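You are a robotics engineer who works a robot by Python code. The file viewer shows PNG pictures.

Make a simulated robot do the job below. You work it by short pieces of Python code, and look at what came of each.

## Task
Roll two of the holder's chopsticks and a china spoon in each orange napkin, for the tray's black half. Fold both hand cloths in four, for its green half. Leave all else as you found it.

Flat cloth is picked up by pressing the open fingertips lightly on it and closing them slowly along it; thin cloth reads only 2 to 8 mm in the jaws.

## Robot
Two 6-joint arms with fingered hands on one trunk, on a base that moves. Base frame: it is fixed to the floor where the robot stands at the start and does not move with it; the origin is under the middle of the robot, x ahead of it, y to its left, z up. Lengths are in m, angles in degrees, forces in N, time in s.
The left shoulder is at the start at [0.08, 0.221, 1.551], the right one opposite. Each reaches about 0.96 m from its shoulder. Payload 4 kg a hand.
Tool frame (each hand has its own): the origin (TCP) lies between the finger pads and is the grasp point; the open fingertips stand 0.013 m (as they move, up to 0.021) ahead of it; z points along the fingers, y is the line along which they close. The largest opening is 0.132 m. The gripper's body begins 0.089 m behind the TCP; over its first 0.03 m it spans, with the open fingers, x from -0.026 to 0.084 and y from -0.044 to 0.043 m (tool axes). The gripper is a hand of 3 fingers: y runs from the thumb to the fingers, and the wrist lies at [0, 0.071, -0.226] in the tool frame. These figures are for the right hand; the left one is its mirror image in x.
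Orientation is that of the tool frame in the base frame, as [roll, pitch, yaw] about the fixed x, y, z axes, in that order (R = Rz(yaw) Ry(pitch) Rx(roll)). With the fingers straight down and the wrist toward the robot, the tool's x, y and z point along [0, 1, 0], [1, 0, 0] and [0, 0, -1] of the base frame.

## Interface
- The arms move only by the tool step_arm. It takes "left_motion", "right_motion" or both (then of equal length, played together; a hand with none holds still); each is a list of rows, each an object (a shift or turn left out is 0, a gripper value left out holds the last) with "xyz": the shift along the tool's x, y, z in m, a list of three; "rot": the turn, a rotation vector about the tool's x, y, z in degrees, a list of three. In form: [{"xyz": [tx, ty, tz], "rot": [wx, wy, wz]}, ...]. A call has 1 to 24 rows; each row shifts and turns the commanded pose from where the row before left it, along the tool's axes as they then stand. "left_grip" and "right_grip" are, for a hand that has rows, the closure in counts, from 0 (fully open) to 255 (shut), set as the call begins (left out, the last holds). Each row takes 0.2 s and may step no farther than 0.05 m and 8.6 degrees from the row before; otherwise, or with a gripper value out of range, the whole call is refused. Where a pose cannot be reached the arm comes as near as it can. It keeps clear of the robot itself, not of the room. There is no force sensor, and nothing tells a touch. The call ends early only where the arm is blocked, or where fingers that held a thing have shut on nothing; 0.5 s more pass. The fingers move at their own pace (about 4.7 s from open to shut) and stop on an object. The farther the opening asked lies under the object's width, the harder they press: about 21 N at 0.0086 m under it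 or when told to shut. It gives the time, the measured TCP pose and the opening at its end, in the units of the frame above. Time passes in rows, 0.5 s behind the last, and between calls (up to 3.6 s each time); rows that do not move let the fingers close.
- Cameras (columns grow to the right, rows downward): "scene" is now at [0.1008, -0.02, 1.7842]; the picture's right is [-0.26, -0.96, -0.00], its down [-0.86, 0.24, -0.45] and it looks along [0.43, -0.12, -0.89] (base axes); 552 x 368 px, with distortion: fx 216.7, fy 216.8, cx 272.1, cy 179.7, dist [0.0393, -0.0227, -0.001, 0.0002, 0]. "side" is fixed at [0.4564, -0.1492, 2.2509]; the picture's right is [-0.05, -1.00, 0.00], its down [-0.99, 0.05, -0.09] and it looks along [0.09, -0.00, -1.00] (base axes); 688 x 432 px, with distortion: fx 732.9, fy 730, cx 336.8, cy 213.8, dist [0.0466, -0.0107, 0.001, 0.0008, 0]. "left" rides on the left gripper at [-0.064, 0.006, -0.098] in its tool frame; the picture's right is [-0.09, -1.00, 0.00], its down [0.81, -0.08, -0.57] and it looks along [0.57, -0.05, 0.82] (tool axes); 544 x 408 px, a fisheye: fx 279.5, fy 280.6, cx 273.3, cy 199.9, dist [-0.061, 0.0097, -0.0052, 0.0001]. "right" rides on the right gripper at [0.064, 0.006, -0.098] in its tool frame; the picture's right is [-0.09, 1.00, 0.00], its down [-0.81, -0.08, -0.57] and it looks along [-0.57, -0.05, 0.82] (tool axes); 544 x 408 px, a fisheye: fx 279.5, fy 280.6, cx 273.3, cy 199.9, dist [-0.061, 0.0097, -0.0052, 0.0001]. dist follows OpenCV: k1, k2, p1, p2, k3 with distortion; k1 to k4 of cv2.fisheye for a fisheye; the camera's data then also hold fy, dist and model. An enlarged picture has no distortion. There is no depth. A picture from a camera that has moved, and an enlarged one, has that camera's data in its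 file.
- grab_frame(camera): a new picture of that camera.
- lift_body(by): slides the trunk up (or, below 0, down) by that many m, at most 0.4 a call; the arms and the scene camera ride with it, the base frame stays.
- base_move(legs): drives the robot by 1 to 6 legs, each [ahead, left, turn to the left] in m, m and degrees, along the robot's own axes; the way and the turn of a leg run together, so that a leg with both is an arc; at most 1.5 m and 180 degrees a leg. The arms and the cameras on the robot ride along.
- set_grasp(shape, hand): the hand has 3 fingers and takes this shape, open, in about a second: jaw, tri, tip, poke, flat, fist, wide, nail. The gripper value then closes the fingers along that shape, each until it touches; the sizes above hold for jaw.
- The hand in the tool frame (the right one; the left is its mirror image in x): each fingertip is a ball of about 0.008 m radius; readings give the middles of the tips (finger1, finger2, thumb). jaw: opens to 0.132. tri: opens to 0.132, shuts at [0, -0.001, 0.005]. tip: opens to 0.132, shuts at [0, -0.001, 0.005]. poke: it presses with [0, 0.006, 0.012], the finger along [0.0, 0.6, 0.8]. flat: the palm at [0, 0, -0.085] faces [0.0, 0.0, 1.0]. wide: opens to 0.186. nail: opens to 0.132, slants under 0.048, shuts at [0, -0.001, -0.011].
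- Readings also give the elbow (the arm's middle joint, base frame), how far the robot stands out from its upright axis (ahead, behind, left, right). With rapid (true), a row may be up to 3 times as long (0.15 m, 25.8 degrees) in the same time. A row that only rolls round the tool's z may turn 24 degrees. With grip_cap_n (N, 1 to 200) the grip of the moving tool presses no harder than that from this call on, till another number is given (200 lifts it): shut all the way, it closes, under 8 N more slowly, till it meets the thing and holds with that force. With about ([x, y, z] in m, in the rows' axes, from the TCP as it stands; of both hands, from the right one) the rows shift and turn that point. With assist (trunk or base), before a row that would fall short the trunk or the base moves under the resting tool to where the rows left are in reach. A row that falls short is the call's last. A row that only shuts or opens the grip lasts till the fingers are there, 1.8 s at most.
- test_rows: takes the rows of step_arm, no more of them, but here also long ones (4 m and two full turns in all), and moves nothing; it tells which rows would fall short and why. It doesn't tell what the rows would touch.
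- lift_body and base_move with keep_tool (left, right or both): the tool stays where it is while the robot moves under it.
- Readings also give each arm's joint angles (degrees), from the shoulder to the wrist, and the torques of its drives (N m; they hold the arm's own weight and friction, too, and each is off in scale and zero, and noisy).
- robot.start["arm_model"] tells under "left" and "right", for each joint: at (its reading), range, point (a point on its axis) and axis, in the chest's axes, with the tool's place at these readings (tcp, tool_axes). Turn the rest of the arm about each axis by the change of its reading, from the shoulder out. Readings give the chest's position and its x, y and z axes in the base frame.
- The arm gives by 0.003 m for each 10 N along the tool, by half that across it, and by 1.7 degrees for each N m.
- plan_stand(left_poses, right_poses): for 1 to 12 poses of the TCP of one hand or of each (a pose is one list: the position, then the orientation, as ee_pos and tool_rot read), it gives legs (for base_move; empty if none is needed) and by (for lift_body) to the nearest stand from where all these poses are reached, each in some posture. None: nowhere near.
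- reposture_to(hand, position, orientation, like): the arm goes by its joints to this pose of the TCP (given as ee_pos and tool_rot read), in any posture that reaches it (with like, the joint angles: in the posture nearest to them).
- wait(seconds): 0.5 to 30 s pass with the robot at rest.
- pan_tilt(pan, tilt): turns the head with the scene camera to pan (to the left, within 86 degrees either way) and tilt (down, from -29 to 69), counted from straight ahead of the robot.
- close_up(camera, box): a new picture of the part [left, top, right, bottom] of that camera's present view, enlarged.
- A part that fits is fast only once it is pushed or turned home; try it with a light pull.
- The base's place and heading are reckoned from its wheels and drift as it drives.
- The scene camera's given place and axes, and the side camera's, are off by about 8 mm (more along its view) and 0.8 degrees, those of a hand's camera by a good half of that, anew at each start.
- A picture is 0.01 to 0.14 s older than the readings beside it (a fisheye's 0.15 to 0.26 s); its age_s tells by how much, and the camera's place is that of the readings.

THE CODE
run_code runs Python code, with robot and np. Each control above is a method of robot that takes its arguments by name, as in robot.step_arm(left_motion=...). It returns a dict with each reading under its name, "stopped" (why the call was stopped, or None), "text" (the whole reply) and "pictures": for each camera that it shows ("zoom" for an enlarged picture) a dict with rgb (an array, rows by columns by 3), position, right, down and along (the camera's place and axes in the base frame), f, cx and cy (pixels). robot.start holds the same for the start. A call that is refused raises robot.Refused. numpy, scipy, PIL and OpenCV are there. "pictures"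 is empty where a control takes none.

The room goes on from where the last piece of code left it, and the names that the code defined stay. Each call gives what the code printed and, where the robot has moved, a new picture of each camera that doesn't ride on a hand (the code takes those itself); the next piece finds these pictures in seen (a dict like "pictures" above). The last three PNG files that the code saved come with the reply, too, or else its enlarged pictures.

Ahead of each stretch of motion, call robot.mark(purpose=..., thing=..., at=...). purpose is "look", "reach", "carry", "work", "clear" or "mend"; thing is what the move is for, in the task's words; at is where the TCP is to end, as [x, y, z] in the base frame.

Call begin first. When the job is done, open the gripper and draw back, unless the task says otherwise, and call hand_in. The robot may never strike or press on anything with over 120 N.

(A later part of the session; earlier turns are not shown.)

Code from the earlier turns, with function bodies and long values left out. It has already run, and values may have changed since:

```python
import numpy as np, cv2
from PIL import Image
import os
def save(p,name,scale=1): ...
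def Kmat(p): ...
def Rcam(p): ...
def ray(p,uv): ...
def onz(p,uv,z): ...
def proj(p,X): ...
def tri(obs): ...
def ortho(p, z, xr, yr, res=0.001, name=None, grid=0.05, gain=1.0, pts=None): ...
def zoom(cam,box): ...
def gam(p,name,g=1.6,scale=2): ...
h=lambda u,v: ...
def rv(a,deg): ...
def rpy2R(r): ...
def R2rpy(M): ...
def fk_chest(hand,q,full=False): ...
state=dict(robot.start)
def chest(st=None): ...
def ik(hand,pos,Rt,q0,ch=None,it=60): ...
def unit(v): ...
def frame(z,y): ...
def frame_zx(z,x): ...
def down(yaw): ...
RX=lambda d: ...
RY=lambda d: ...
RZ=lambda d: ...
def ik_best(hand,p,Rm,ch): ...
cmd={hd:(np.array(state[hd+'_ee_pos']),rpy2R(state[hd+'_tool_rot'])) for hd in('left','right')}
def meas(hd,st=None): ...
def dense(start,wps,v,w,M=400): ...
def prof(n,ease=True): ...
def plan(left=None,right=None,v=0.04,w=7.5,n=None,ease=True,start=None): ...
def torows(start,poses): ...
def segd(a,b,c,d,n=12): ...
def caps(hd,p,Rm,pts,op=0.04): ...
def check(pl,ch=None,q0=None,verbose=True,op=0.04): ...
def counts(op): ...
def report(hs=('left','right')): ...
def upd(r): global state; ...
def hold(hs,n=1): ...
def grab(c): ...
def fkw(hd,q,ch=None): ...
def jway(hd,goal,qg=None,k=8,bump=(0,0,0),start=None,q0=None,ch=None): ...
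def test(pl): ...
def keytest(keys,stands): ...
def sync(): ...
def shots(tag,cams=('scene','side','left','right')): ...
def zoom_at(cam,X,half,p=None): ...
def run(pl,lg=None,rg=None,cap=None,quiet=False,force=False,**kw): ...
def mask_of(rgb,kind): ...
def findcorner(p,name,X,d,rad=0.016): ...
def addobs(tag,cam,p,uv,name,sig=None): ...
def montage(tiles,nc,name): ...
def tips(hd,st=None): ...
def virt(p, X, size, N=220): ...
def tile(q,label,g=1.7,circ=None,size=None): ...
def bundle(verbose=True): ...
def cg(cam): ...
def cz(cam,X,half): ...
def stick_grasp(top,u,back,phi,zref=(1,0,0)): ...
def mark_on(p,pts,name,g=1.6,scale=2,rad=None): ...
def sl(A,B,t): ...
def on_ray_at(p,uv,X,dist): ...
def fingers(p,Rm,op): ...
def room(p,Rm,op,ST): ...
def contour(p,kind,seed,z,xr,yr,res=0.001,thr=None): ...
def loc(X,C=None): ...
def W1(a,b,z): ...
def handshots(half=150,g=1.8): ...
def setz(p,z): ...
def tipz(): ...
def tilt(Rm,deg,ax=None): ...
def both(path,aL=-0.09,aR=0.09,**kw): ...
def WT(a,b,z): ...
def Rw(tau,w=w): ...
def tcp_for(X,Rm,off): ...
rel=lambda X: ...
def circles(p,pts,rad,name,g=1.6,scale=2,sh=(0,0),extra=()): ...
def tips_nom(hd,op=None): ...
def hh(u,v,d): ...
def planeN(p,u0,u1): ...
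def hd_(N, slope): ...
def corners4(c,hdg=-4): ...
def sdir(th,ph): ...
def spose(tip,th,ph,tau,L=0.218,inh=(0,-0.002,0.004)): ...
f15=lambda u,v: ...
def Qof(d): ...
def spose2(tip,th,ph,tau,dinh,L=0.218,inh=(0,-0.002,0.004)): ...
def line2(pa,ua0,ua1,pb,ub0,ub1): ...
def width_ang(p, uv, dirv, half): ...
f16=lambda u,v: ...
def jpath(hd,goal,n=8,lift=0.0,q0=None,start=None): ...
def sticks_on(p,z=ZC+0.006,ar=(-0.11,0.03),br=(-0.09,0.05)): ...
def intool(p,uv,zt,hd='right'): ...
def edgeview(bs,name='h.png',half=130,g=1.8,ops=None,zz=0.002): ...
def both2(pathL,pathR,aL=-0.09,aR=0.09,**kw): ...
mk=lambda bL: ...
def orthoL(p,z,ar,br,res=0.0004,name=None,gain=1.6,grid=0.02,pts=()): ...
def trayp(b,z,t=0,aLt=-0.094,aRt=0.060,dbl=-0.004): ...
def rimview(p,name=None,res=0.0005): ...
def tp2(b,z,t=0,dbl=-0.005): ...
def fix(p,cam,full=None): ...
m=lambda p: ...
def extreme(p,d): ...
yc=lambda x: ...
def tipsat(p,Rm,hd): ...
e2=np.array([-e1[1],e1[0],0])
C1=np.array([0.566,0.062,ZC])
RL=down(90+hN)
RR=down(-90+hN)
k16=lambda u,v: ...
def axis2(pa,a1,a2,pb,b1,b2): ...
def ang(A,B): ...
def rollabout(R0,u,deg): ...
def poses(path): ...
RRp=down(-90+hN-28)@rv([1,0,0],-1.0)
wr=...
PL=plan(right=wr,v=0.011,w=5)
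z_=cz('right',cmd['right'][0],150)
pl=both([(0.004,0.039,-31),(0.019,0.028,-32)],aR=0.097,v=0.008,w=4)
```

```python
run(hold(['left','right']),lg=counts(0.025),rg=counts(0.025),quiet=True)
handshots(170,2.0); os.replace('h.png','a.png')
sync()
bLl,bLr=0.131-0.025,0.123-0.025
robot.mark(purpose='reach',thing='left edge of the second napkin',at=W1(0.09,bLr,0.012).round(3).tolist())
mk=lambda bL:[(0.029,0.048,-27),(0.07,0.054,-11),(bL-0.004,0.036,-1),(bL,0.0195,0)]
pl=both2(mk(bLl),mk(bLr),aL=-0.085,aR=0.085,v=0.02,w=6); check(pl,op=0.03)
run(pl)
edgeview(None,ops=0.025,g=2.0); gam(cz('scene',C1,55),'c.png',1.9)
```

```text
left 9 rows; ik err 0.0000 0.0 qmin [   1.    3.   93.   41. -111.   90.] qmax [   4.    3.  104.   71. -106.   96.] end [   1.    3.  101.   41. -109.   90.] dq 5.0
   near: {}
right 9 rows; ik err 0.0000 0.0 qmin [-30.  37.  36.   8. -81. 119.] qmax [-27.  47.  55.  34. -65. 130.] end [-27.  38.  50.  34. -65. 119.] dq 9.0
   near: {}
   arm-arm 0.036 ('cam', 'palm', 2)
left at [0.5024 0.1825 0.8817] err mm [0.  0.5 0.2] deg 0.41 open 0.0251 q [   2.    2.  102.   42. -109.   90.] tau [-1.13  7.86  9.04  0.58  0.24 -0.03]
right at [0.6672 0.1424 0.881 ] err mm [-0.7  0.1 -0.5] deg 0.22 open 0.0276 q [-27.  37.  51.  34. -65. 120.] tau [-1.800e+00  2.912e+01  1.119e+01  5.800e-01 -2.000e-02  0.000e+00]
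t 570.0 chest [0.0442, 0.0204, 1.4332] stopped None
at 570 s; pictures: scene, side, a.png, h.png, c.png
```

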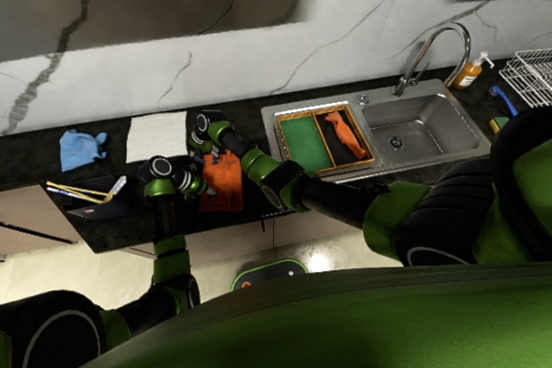

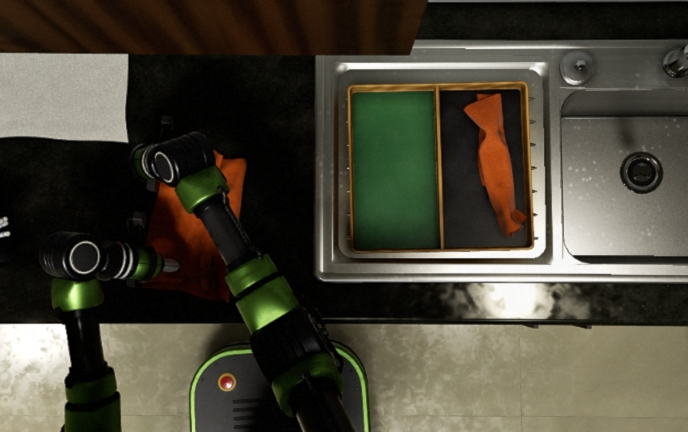

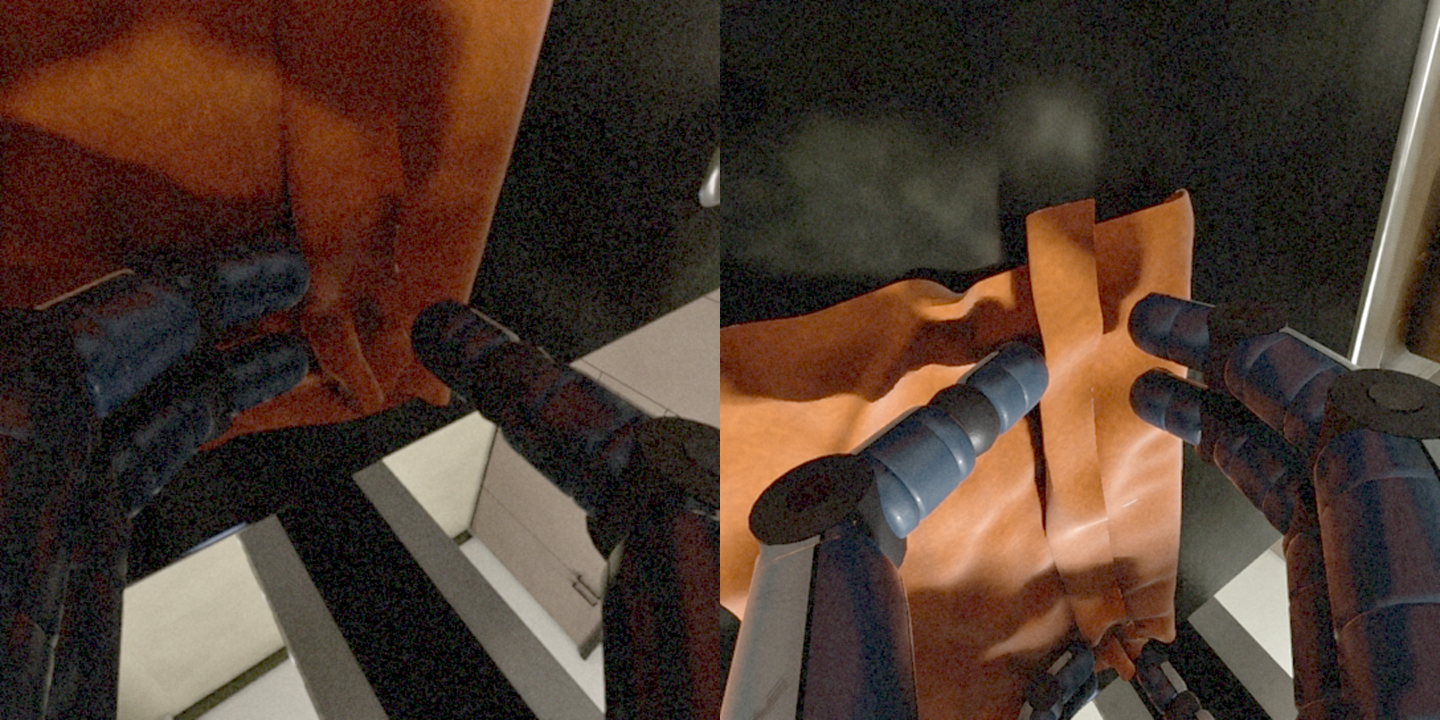

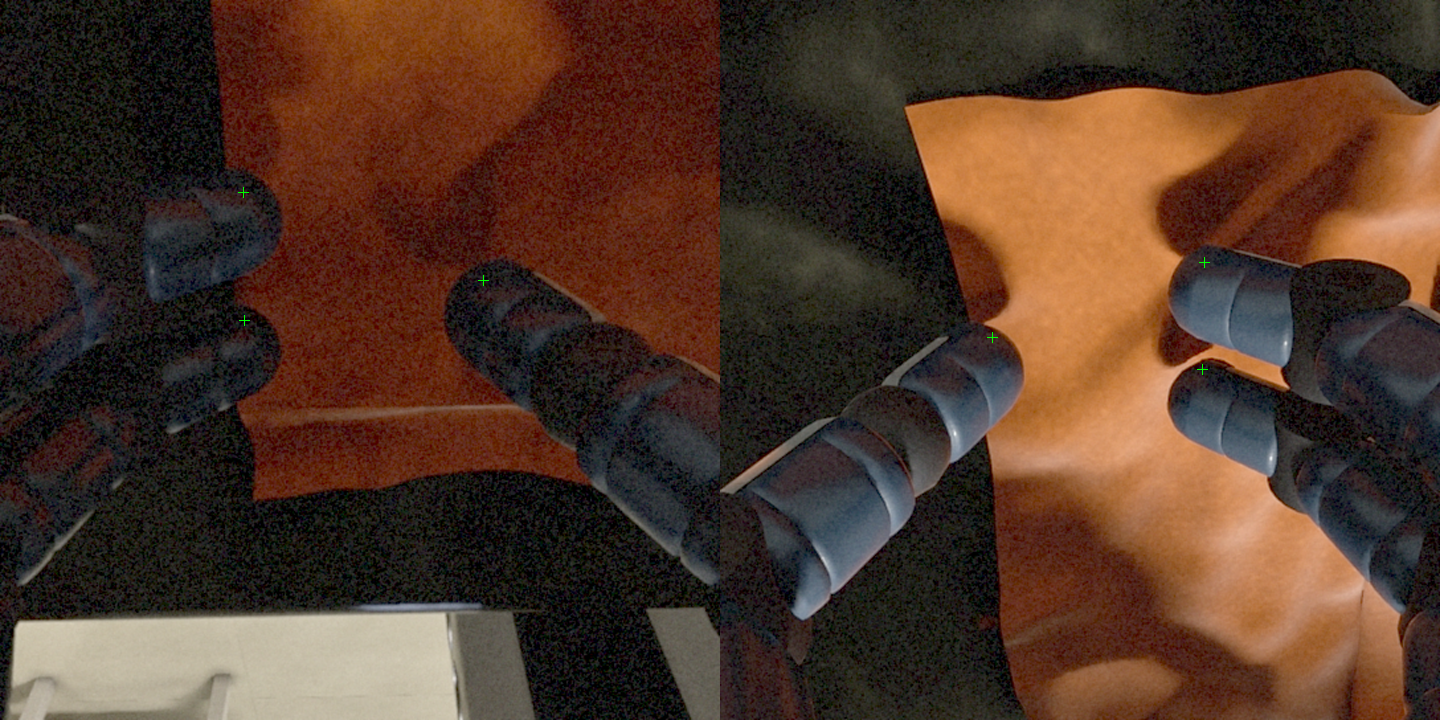

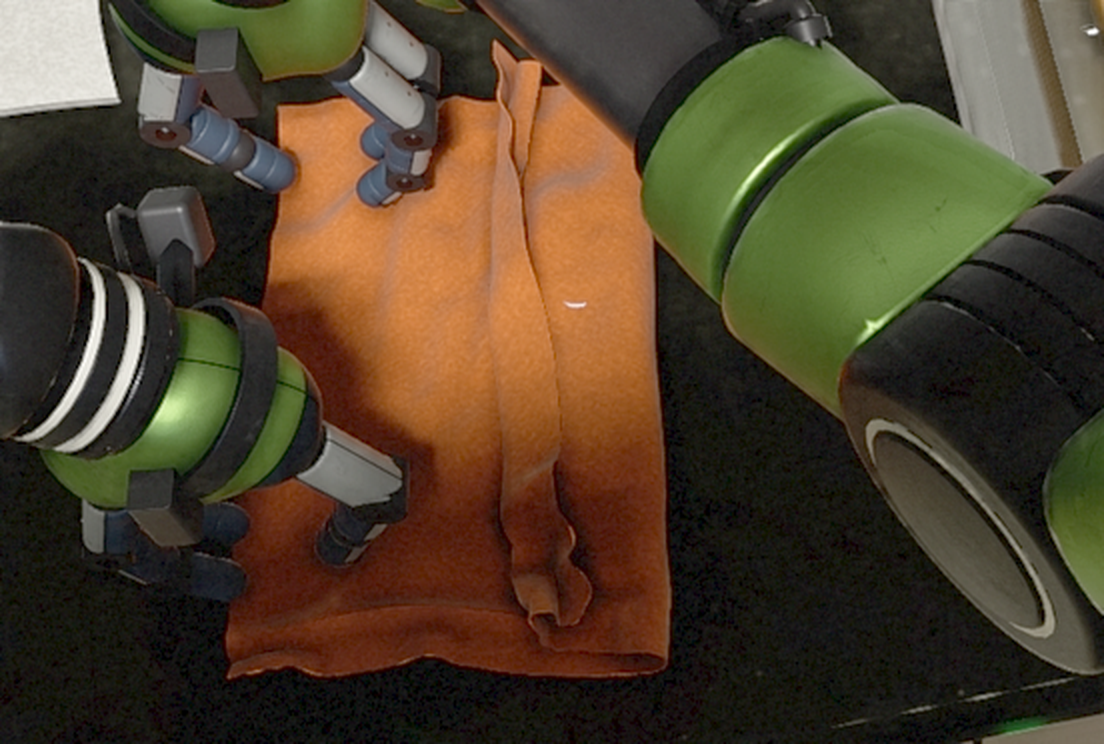

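```python
sync()
pL=cmd['left'][0]-e2*0.0027; pR=cmd['right'][0]-e2*0.002
RLp=RL@rv([1,0,0],-0.8); RRp=RR@rv([1,0,0],-1.2)
run(plan(left=[(setz(pL,0.879),RLp),(setz(pL,0.8732),RLp)],right=[(setz(pR,0.879),RRp),(setz(pR,0.8732),RRp)],n=3,ease=False)); print(tipz())
robot.mark(purpose='work',thing='pinch the second napkin\'s left edge',at=(pR-e2*0.011).round(3).tolist())
pl=plan(left=[(setz(pL-e2*0.010,0.8738),RL)],right=[(setz(pR-e2*0.010,0.8738),RR)],n=3,ease=False)
for hd in pl: pl[hd]+=[pl[hd][-1]]*3
run(pl,lg=255,rg=255,cap=14)
print(state['left_fingertips'],state['right_fingertips']); handshots(110,2.1)
print(loc(cmd['left'][0]),loc(cmd['right'][0])); gam(cz('scene',C1,55),'c.png',1.9)
```

```text
left at [0.5017 0.1787 0.8754] err mm [-0.2 -1.1  2.2] deg 0.32 open 0.0254 q [   1.    2.  101.   41. -108.   90.] tau [-0.77  6.95  6.58 -0.06  0.19  0.05]
right at [0.667  0.1403 0.8742] err mm [ 0.2 -0.1  1. ] deg 0.17 open 0.0205 q [-27.  38.  49.  33. -64. 119.] tau [-2.050e+00  2.828e+01  8.980e+00  4.000e-01 -1.000e-02  4.000e-02]
t 571.8 chest [0.043, 0.0198, 1.4333] stopped None
[[0.8625, 0.8626, 0.8628], [0.8615, 0.8618, 0.8626]]
left at [0.5007 0.1693 0.8761] err mm [ 0.7 -0.7  2.3] deg 0.00 open 0.0 q [  -0.    2.  102.   41. -107.   91.] tau [-1.04  5.9   6.92  0.11  0.2   0.08]
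right at [0.6654 0.1309 0.8739] err mm [0.4 0.3 0.1] deg 0.17 open 0.0065 q [-26.  36.  52.  34. -65. 119.] tau [-1.080e+00  3.057e+01  1.102e+01  4.600e-01 -6.000e-02  1.000e-02]
t 573.7 chest [0.0433, 0.02, 1.4333] stopped None
[[-0.0123, 0.0059, 0.0062], [0.0126, 0.0045, 0.0059], [0.0003, -0.0067, 0.0052]] [[0.0123, 0.0058, 0.0025], [-0.0121, 0.0059, 0.0028], [-0.0005, -0.0055, -0.0002]]
[-0.08505292  0.09374816] [0.08434201 0.08593888]
at 575 s; pictures: scene, side, h.png, c.png
```

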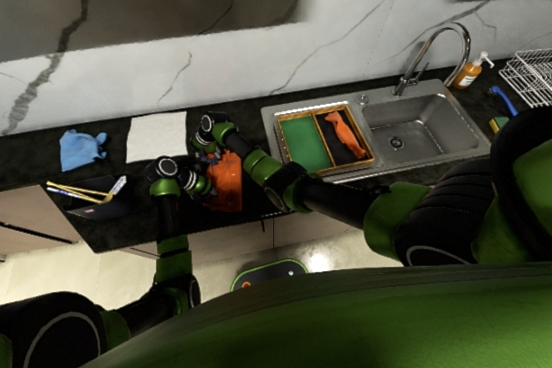

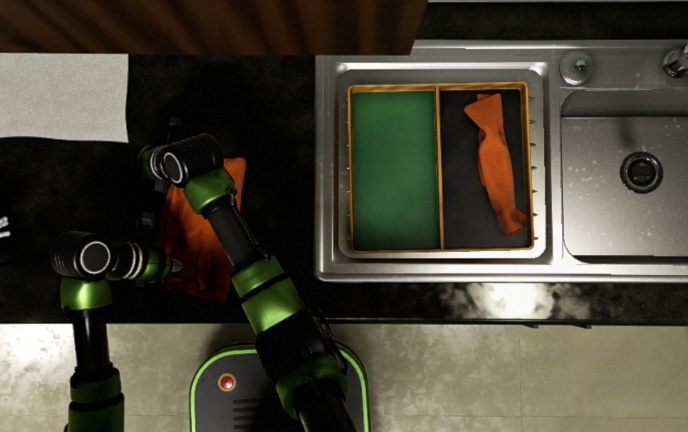

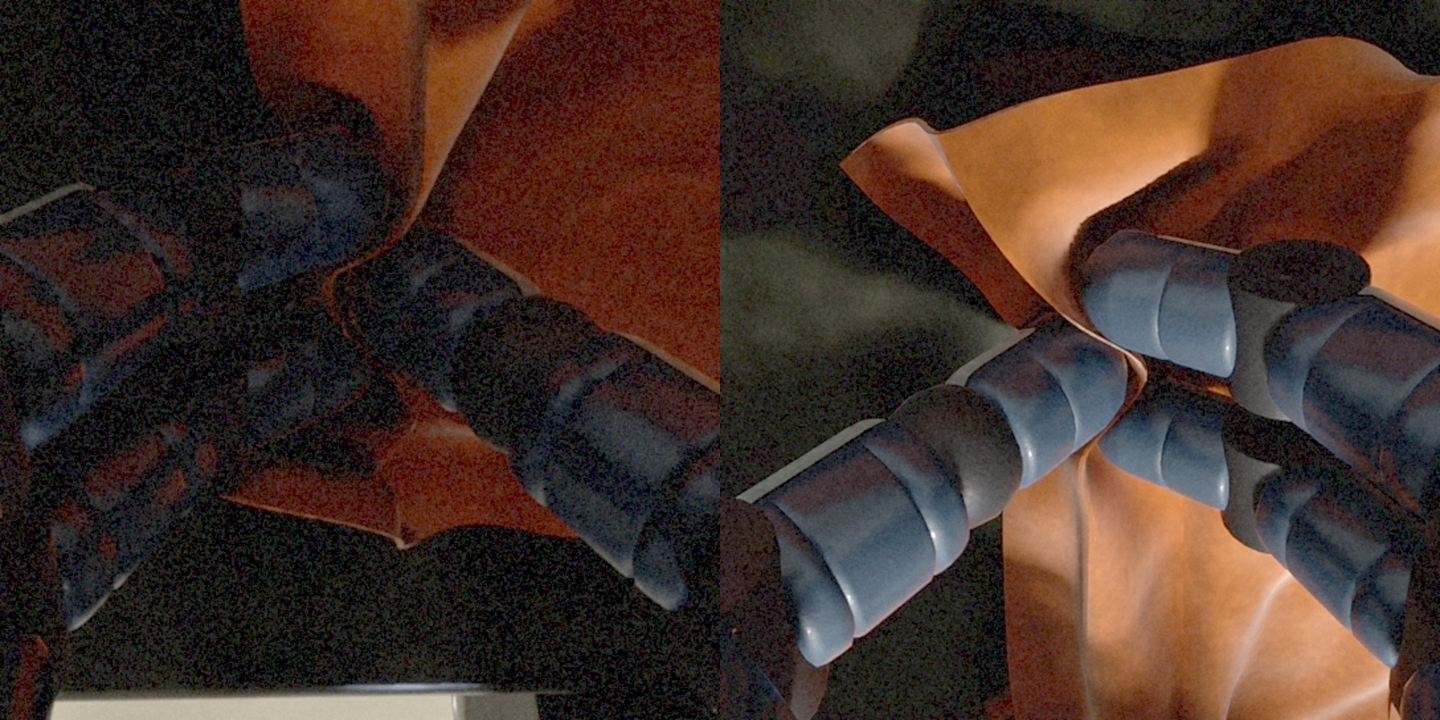

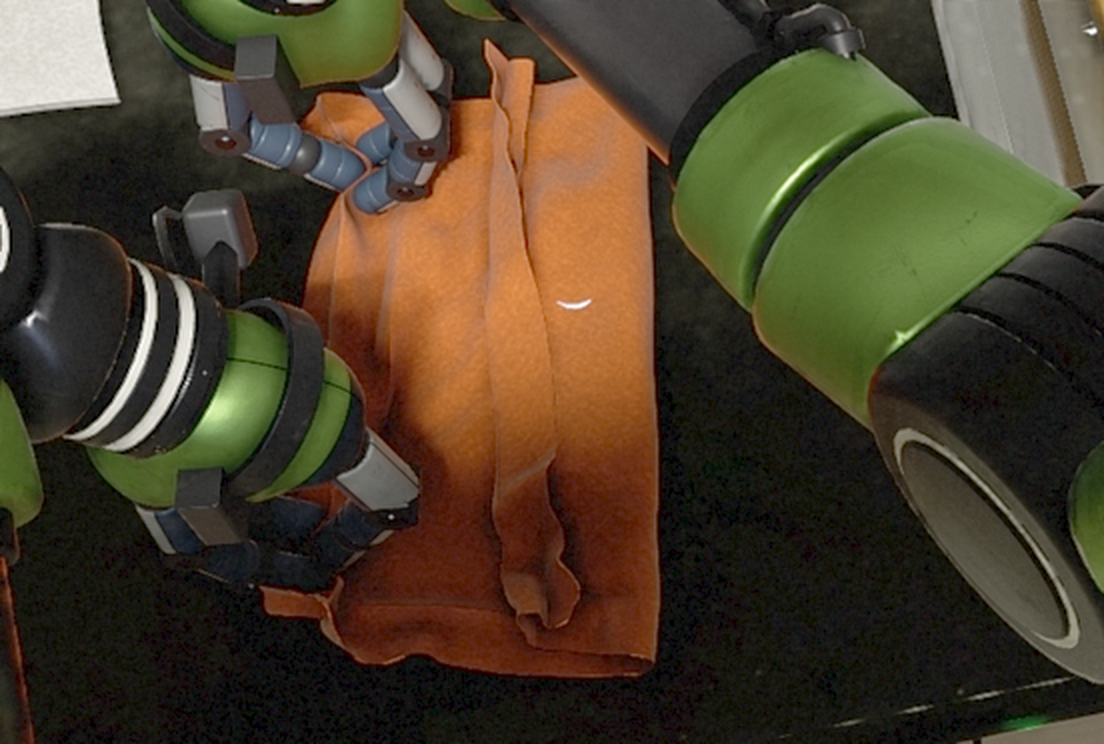

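```python
robot.mark(purpose='work',thing='wrap the second napkin round its chopsticks and spoon',at=W1(0.085,-0.075,0.027).round(3).tolist())
PL=both([(0.079,0.040,3),(0.050,0.070,10),(0.008,0.078,18),(-0.028,0.062,25),(-0.049,0.044,29)],aL=-0.085,aR=0.085,v=0.016,w=5); check(PL,op=0.0)
run({k:v[:4] for k,v in PL.items()},quiet=True); handshots(150,2.0); gam(cz('scene',C1,55),'c.png',1.9)
```

```text
left 14 rows; ik err 0.0000 0.0 qmin [ -37.    2.   99.   10. -110.   92.] qmax [  -1.    9.  111.   41. -103.  119.] end [ -37.    9.   99.   10. -103.  119.] dq 4.0
   near: {}
right 14 rows; ik err 0.0000 0.0 qmin [-26.  17.  53.  35. -78.  98.] qmax [ -3.  36.  80.  68. -66. 119.] end [ -3.  17.  76.  68. -78.  98.] dq 5.0
   near: {}
   arm-arm 0.038 ('cam', 'palm', 1)
at 578 s; pictures: scene, side, h.png, c.png
```

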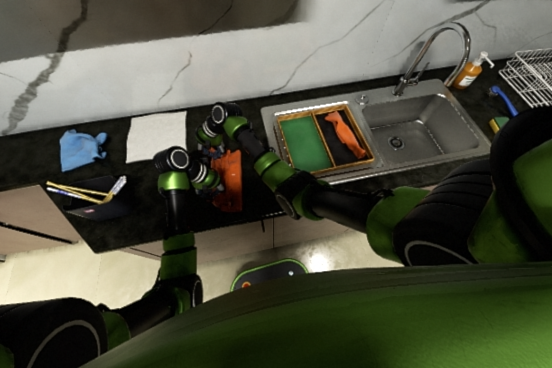

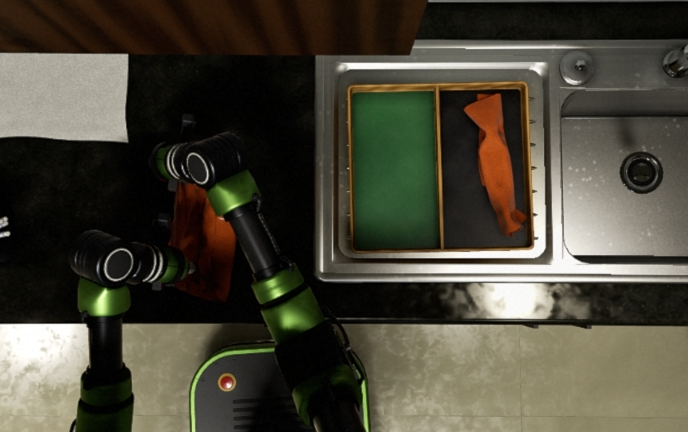

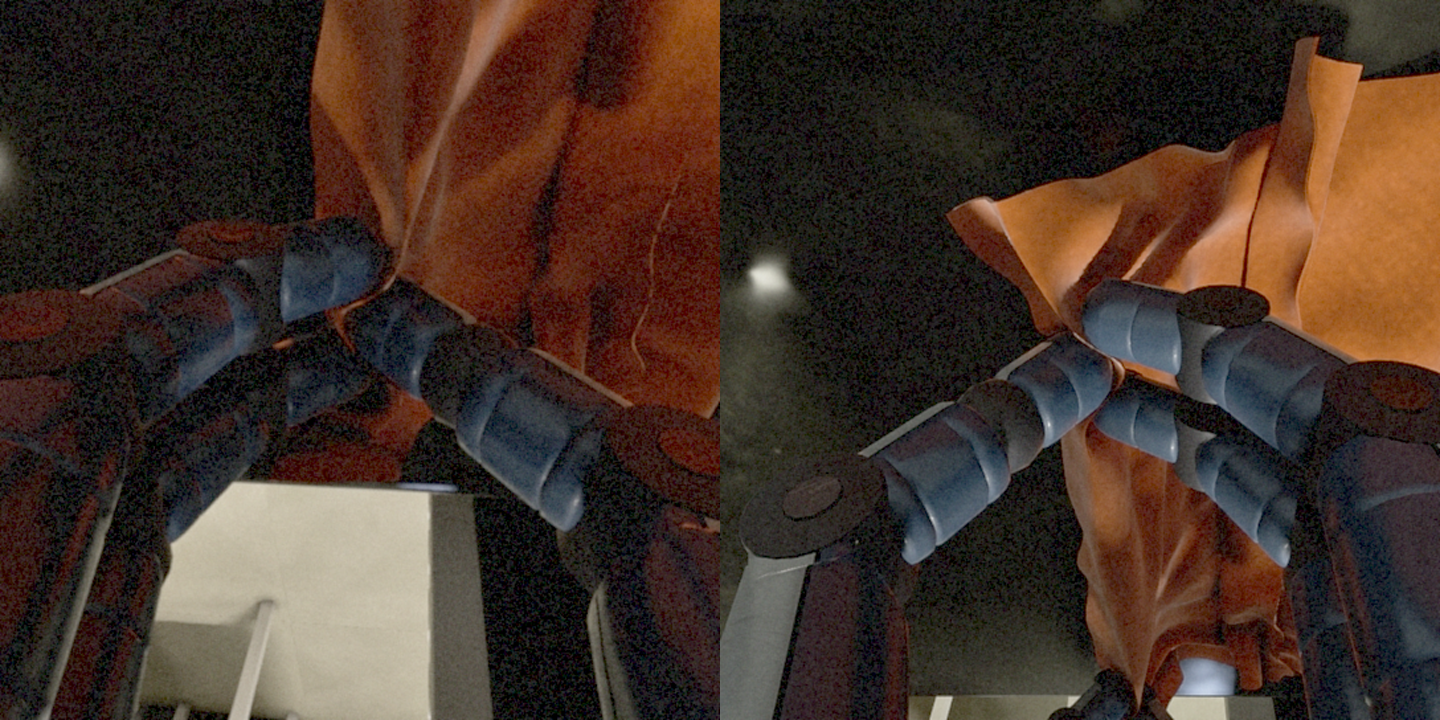

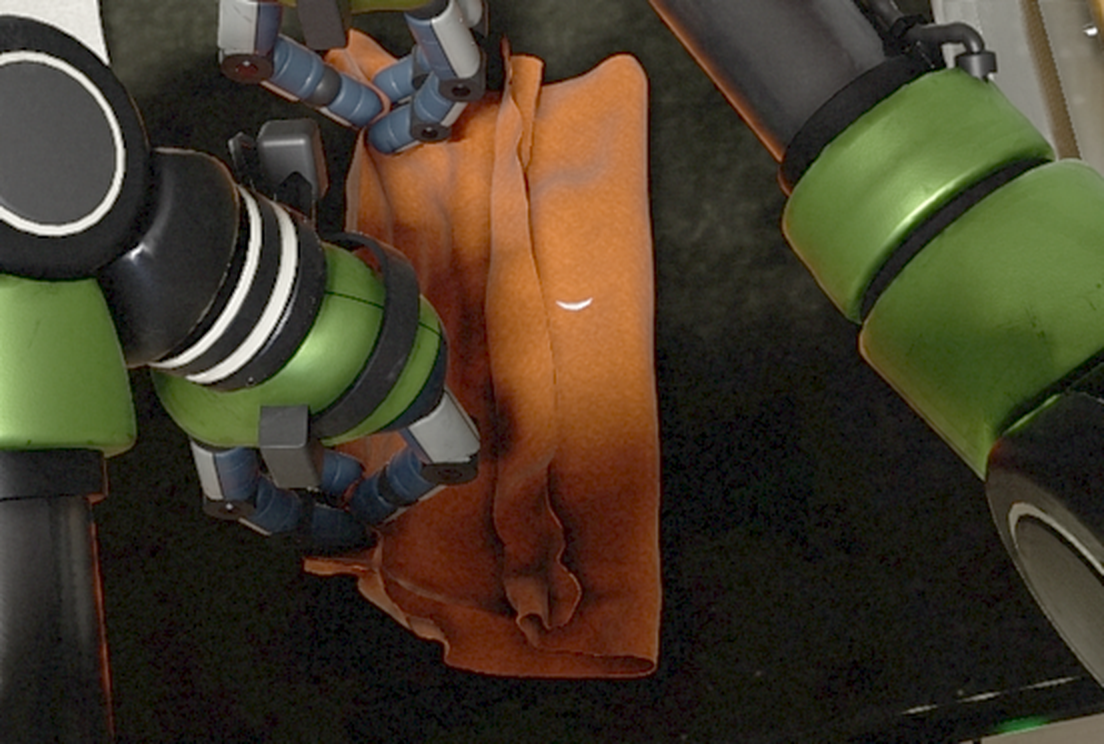

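```python
run({k:v[4:] for k,v in PL.items()}); handshots(190,2.0)
mark_on(cz('side',C1,130),[W1(0,b,0.01) for b in(-0.04,0,0.04)],'b.png',g=1.9); gam(cz('scene',C1,55),'c.png',1.9)
```

```text
left at [0.4738 0.0295 0.9056] err mm [ 0.5 -0.3 -0.4] deg 0.37 open 0.0 q [ -37.    8.  100.   10. -103.  118.] tau [-0.44 10.25  8.53  0.11  0.16  0.05]
right at [ 0.6408 -0.0017  0.9053] err mm [ 0.5  0.4 -0.7] deg 0.14 open 0.004 q [ -4.  16.  77.  68. -78.  99.] tau [-1.43 22.44 11.08  1.03 -0.08 -0.05]
t 585.1 chest [0.0438, 0.0186, 1.4332] stopped None
at 586 s; pictures: scene, side, h.png, b.png, c.png
```

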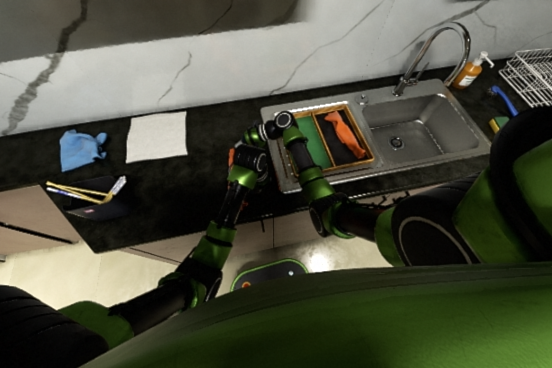

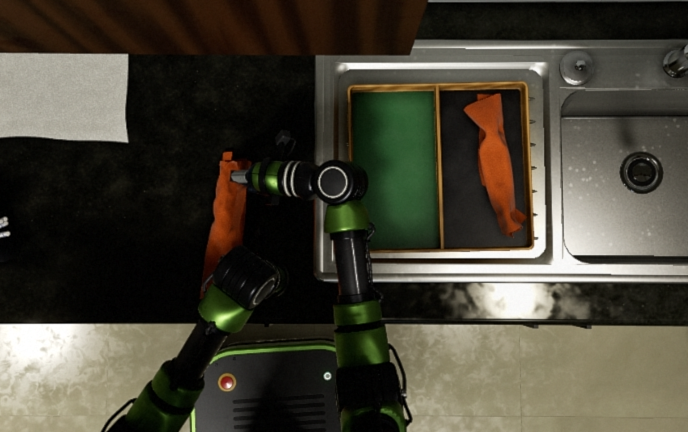

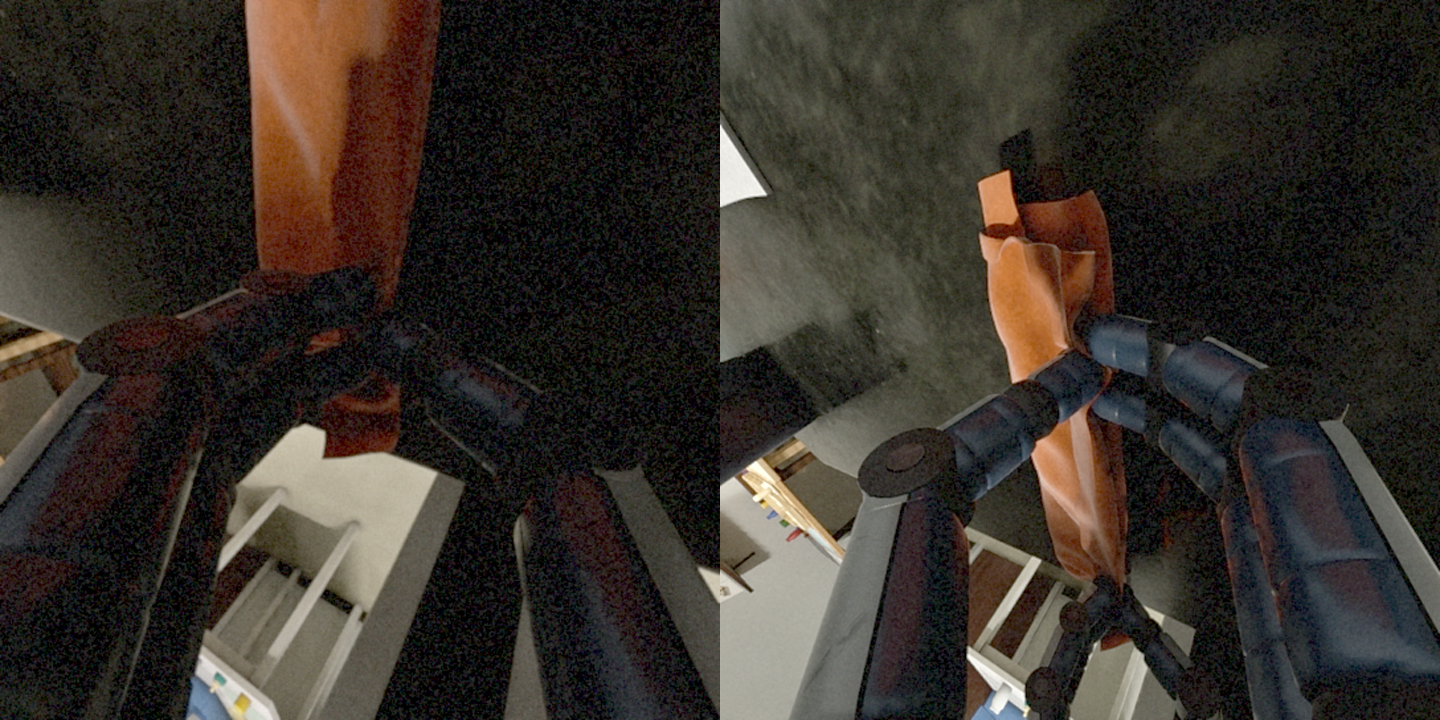

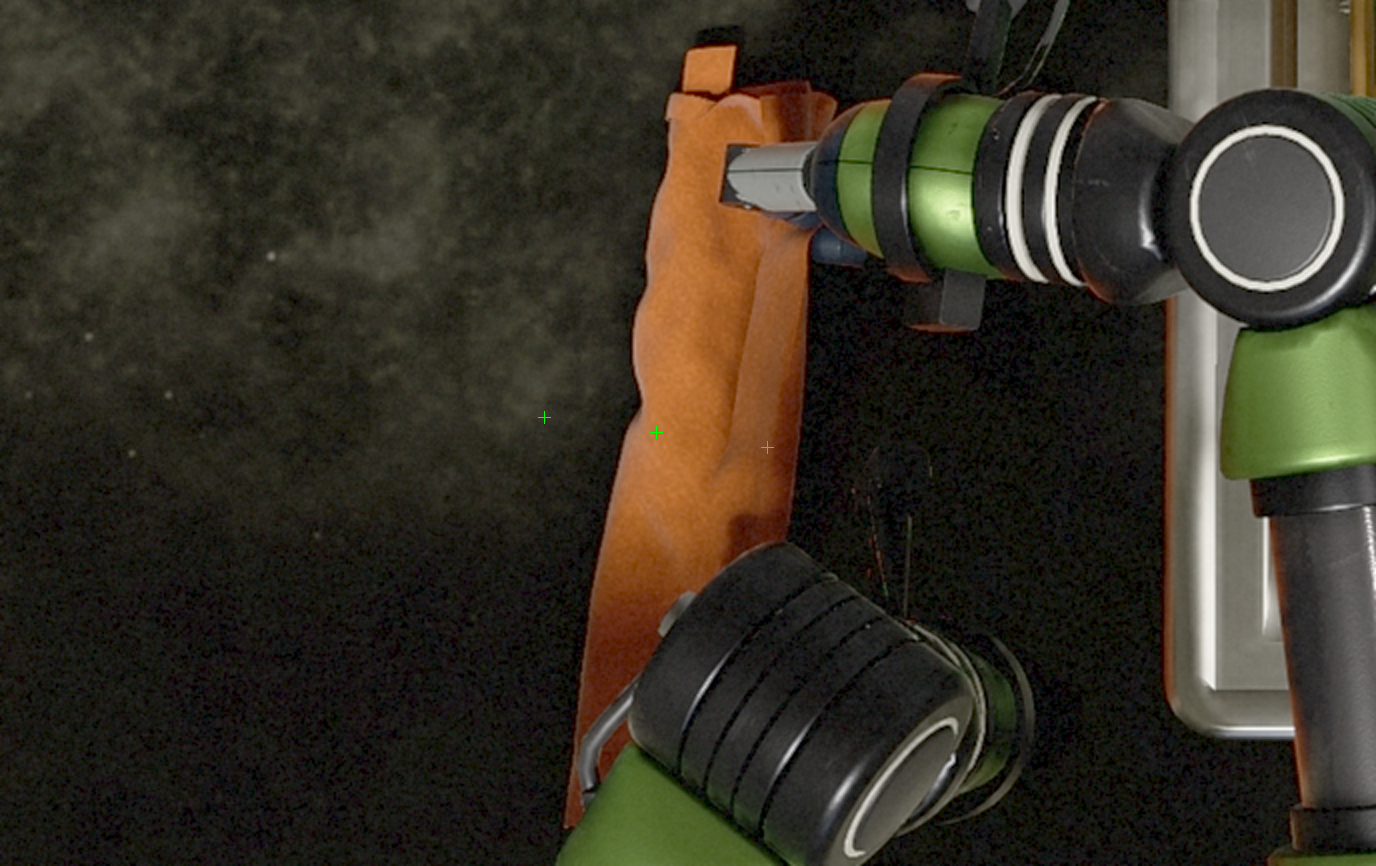

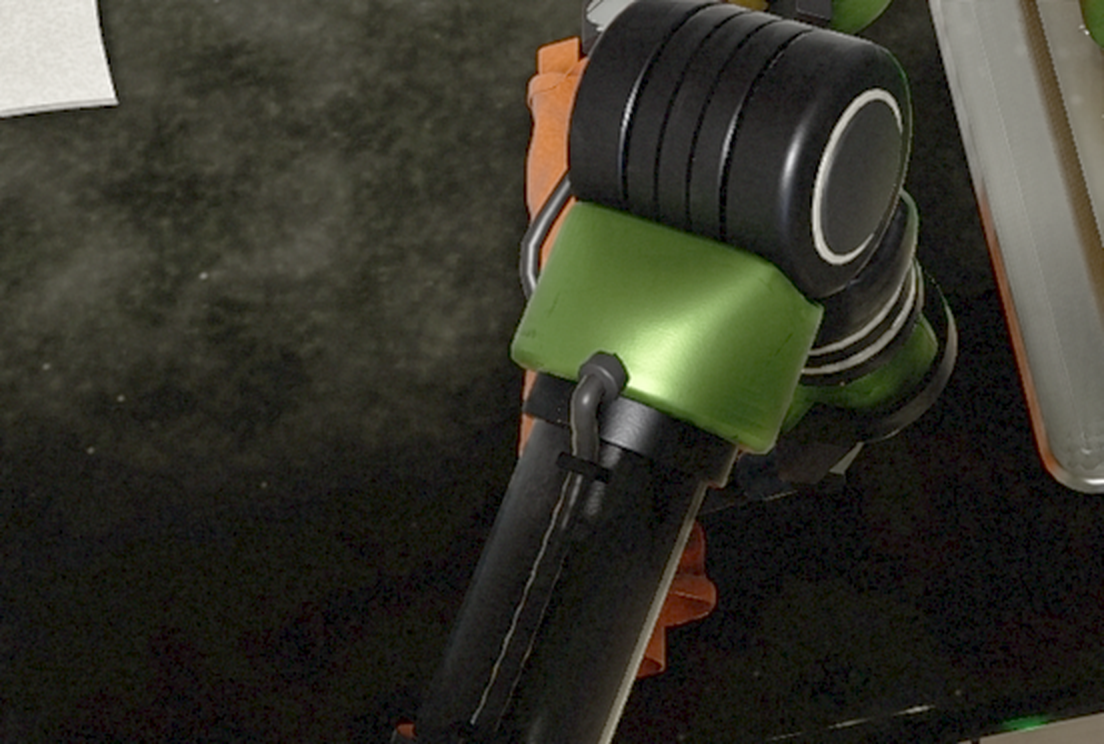

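```python
pl=both([(-0.066,0.037,31),(-0.079,0.027,32)],aL=-0.085,aR=0.085,v=0.008,w=4); check(pl,op=0.03); run(pl)
handshots(190,2.0)
mark_on(cz('side',C1,130),[W1(0,b,0.01) for b in(-0.08,-0.04,0,0.04)],'b.png',g=1.9)
```

```text
left 7 rows; ik err 0.0000 0.0 qmin [ -42.    9.   93.    7. -103.  119.] qmax [ -37.   11.   99.   10. -100.  122.] end [ -42.   11.   93.    7. -100.  122.] dq 1.0
   near: {}
right 7 rows; ik err 0.0000 0.0 qmin [ -3.  16.  74.  68. -80.  93.] qmax [  1.  17.  76.  72. -78.  98.] end [  1.  16.  74.  72. -80.  93.] dq 1.0
   near: {}
   arm-arm 0.038 ('cam', 'palm', 4)
left at [ 4.679e-01 -3.000e-04  8.893e-01] err mm [ 0.2 -0.6  0.3] deg 0.30 open 0.0 q [ -42.   11.   94.    7. -100.  122.] tau [-1.37 11.68  9.08  0.26  0.11  0.14]
right at [ 0.635  -0.0306  0.8885] err mm [ 0.3  0.9 -0.5] deg 0.33 open 0.004 q [  1.  15.  75.  72. -80.  93.] tau [-6.300e-01  2.124e+01  1.140e+01  1.090e+00 -3.500e-01 -1.000e-02]
t 587.5 chest [0.0437, 0.0183, 1.4332] stopped None
at 588 s; pictures: scene, side, h.png, b.png
```

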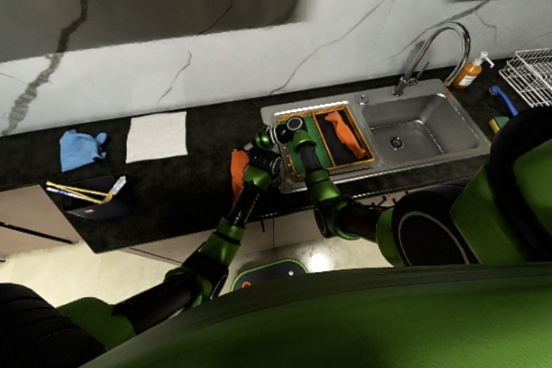

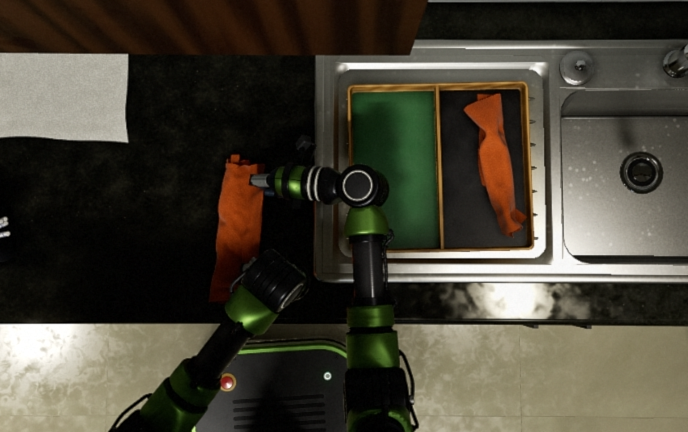

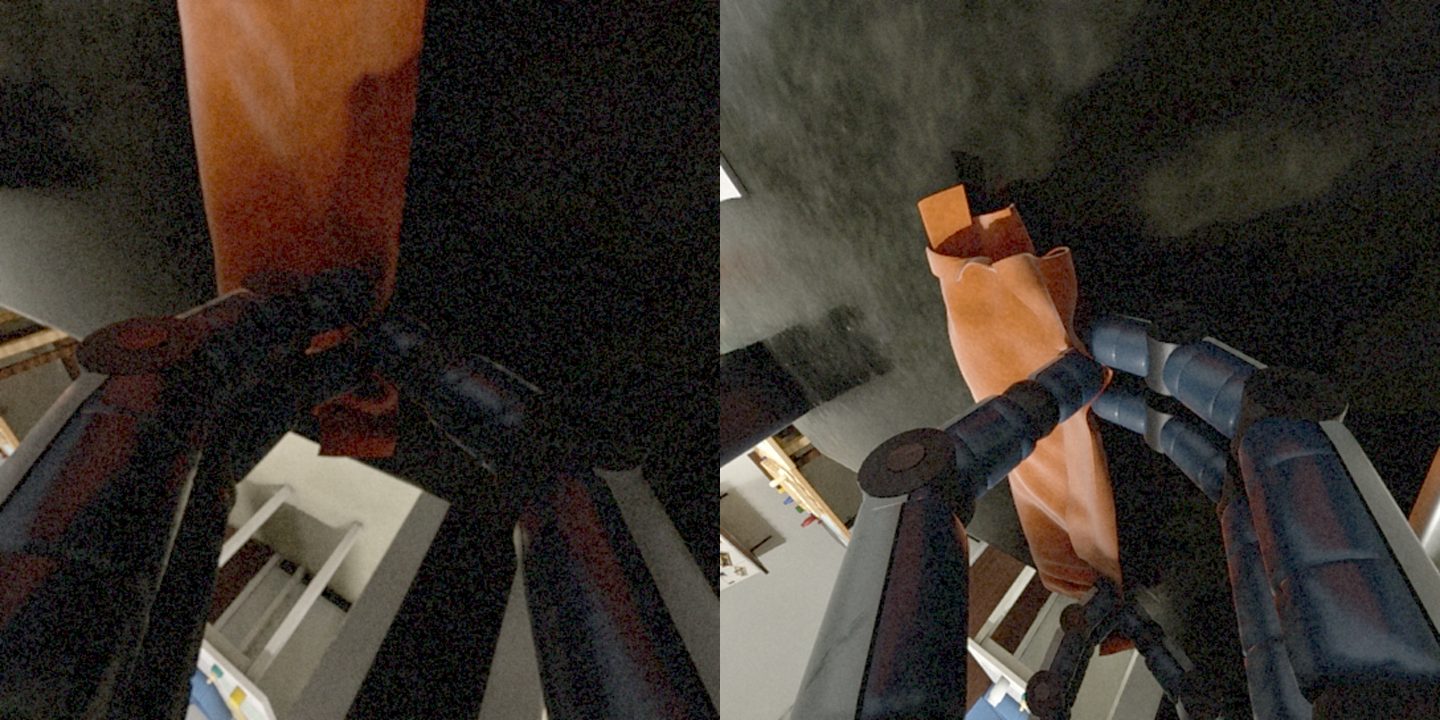

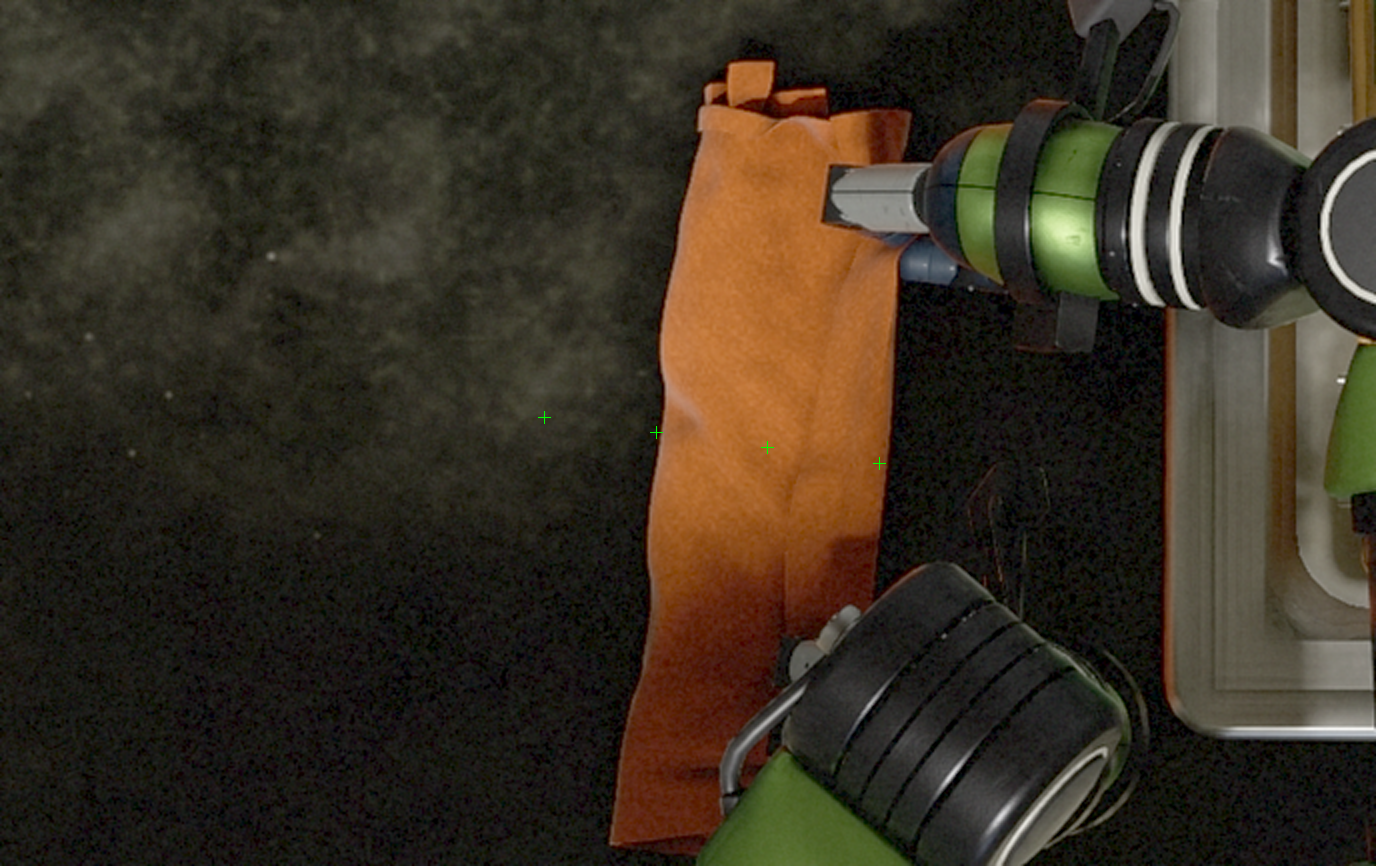

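```python
run(hold(['left','right']),lg=counts(0.026),rg=counts(0.026),quiet=True)
handshots(190,2.0); os.replace('h.png','h0.png')
sync()
bm=-0.024; aL2,aR2=-0.10,0.054
wl=[(W1(-0.087,-0.082,0.055),tilt(RL,25)),(W1(-0.095,-0.055,0.068),tilt(RL,10)),(W1(aL2,bm,0.052),RL)]
wr=[(W1(0.085,-0.086,0.055),tilt(RR,28)),(W1(0.073,-0.06,0.068),tilt(RR,13)),(W1(aR2,bm,0.052),RR)]
pl=plan(left=wl,right=wr,n=10); check(pl,op=0.06)
robot.mark(purpose='reach',thing='the second roll, with both hands',at=W1(aR2,bm,0.015).round(3).tolist())
run(pl,lg=counts(0.064),rg=counts(0.064))
pr=cg('right'); pl_=cg('left')
T=list(tips('left'))+list(tips('right'))
Image.fromarray(np.hstack([orthoL(p,0.008,(-0.16,0.17),(-0.12,0.05),pts=T,gain=1.9) for p in (pl_,pr,cz('side',C1,130))])).save('a.png')
gam(pr,'b.png',1.7,2); gam(pl_,'c.png',2.1,2)
```

```text
left 10 rows; ik err 0.0000 0.0 qmin [ -41.    0.   95.    9. -102.  108.] qmax [ -18.   11.  110.   40. -101.  122.] end [ -18.    0.  109.   40. -101.  108.] dq 4.0
   near: {}
right 10 rows; ik err 0.0000 0.0 qmin [-18.  16.  76.  35. -84.  95.] qmax [  1.  20.  87.  71. -81. 121.] end [-18.  20.  83.  35. -83. 121.] dq 5.0
   near: {}
   arm-arm 0.022 ('cam', 'palm', 9)
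left at [0.463  0.0574 0.9142] err mm [-0.3  0.2  0.2] deg 0.22 open 0.0635 q [ -18.    0.  110.   40. -101.  108.] tau [-0.99  6.63  8.74  0.48  0.44  0.08]
right at [0.6148 0.0289 0.9143] err mm [0.3 0.6 0.3] deg 0.33 open 0.0635 q [-19.  20.  84.  34. -83. 122.] tau [-1.43 22.63 11.38  0.66 -0.05  0.  ]
t 591.2 chest [0.0436, 0.0193, 1.4332] stopped None
at 591 s; pictures: scene, side, a.png, b.png, c.png
```

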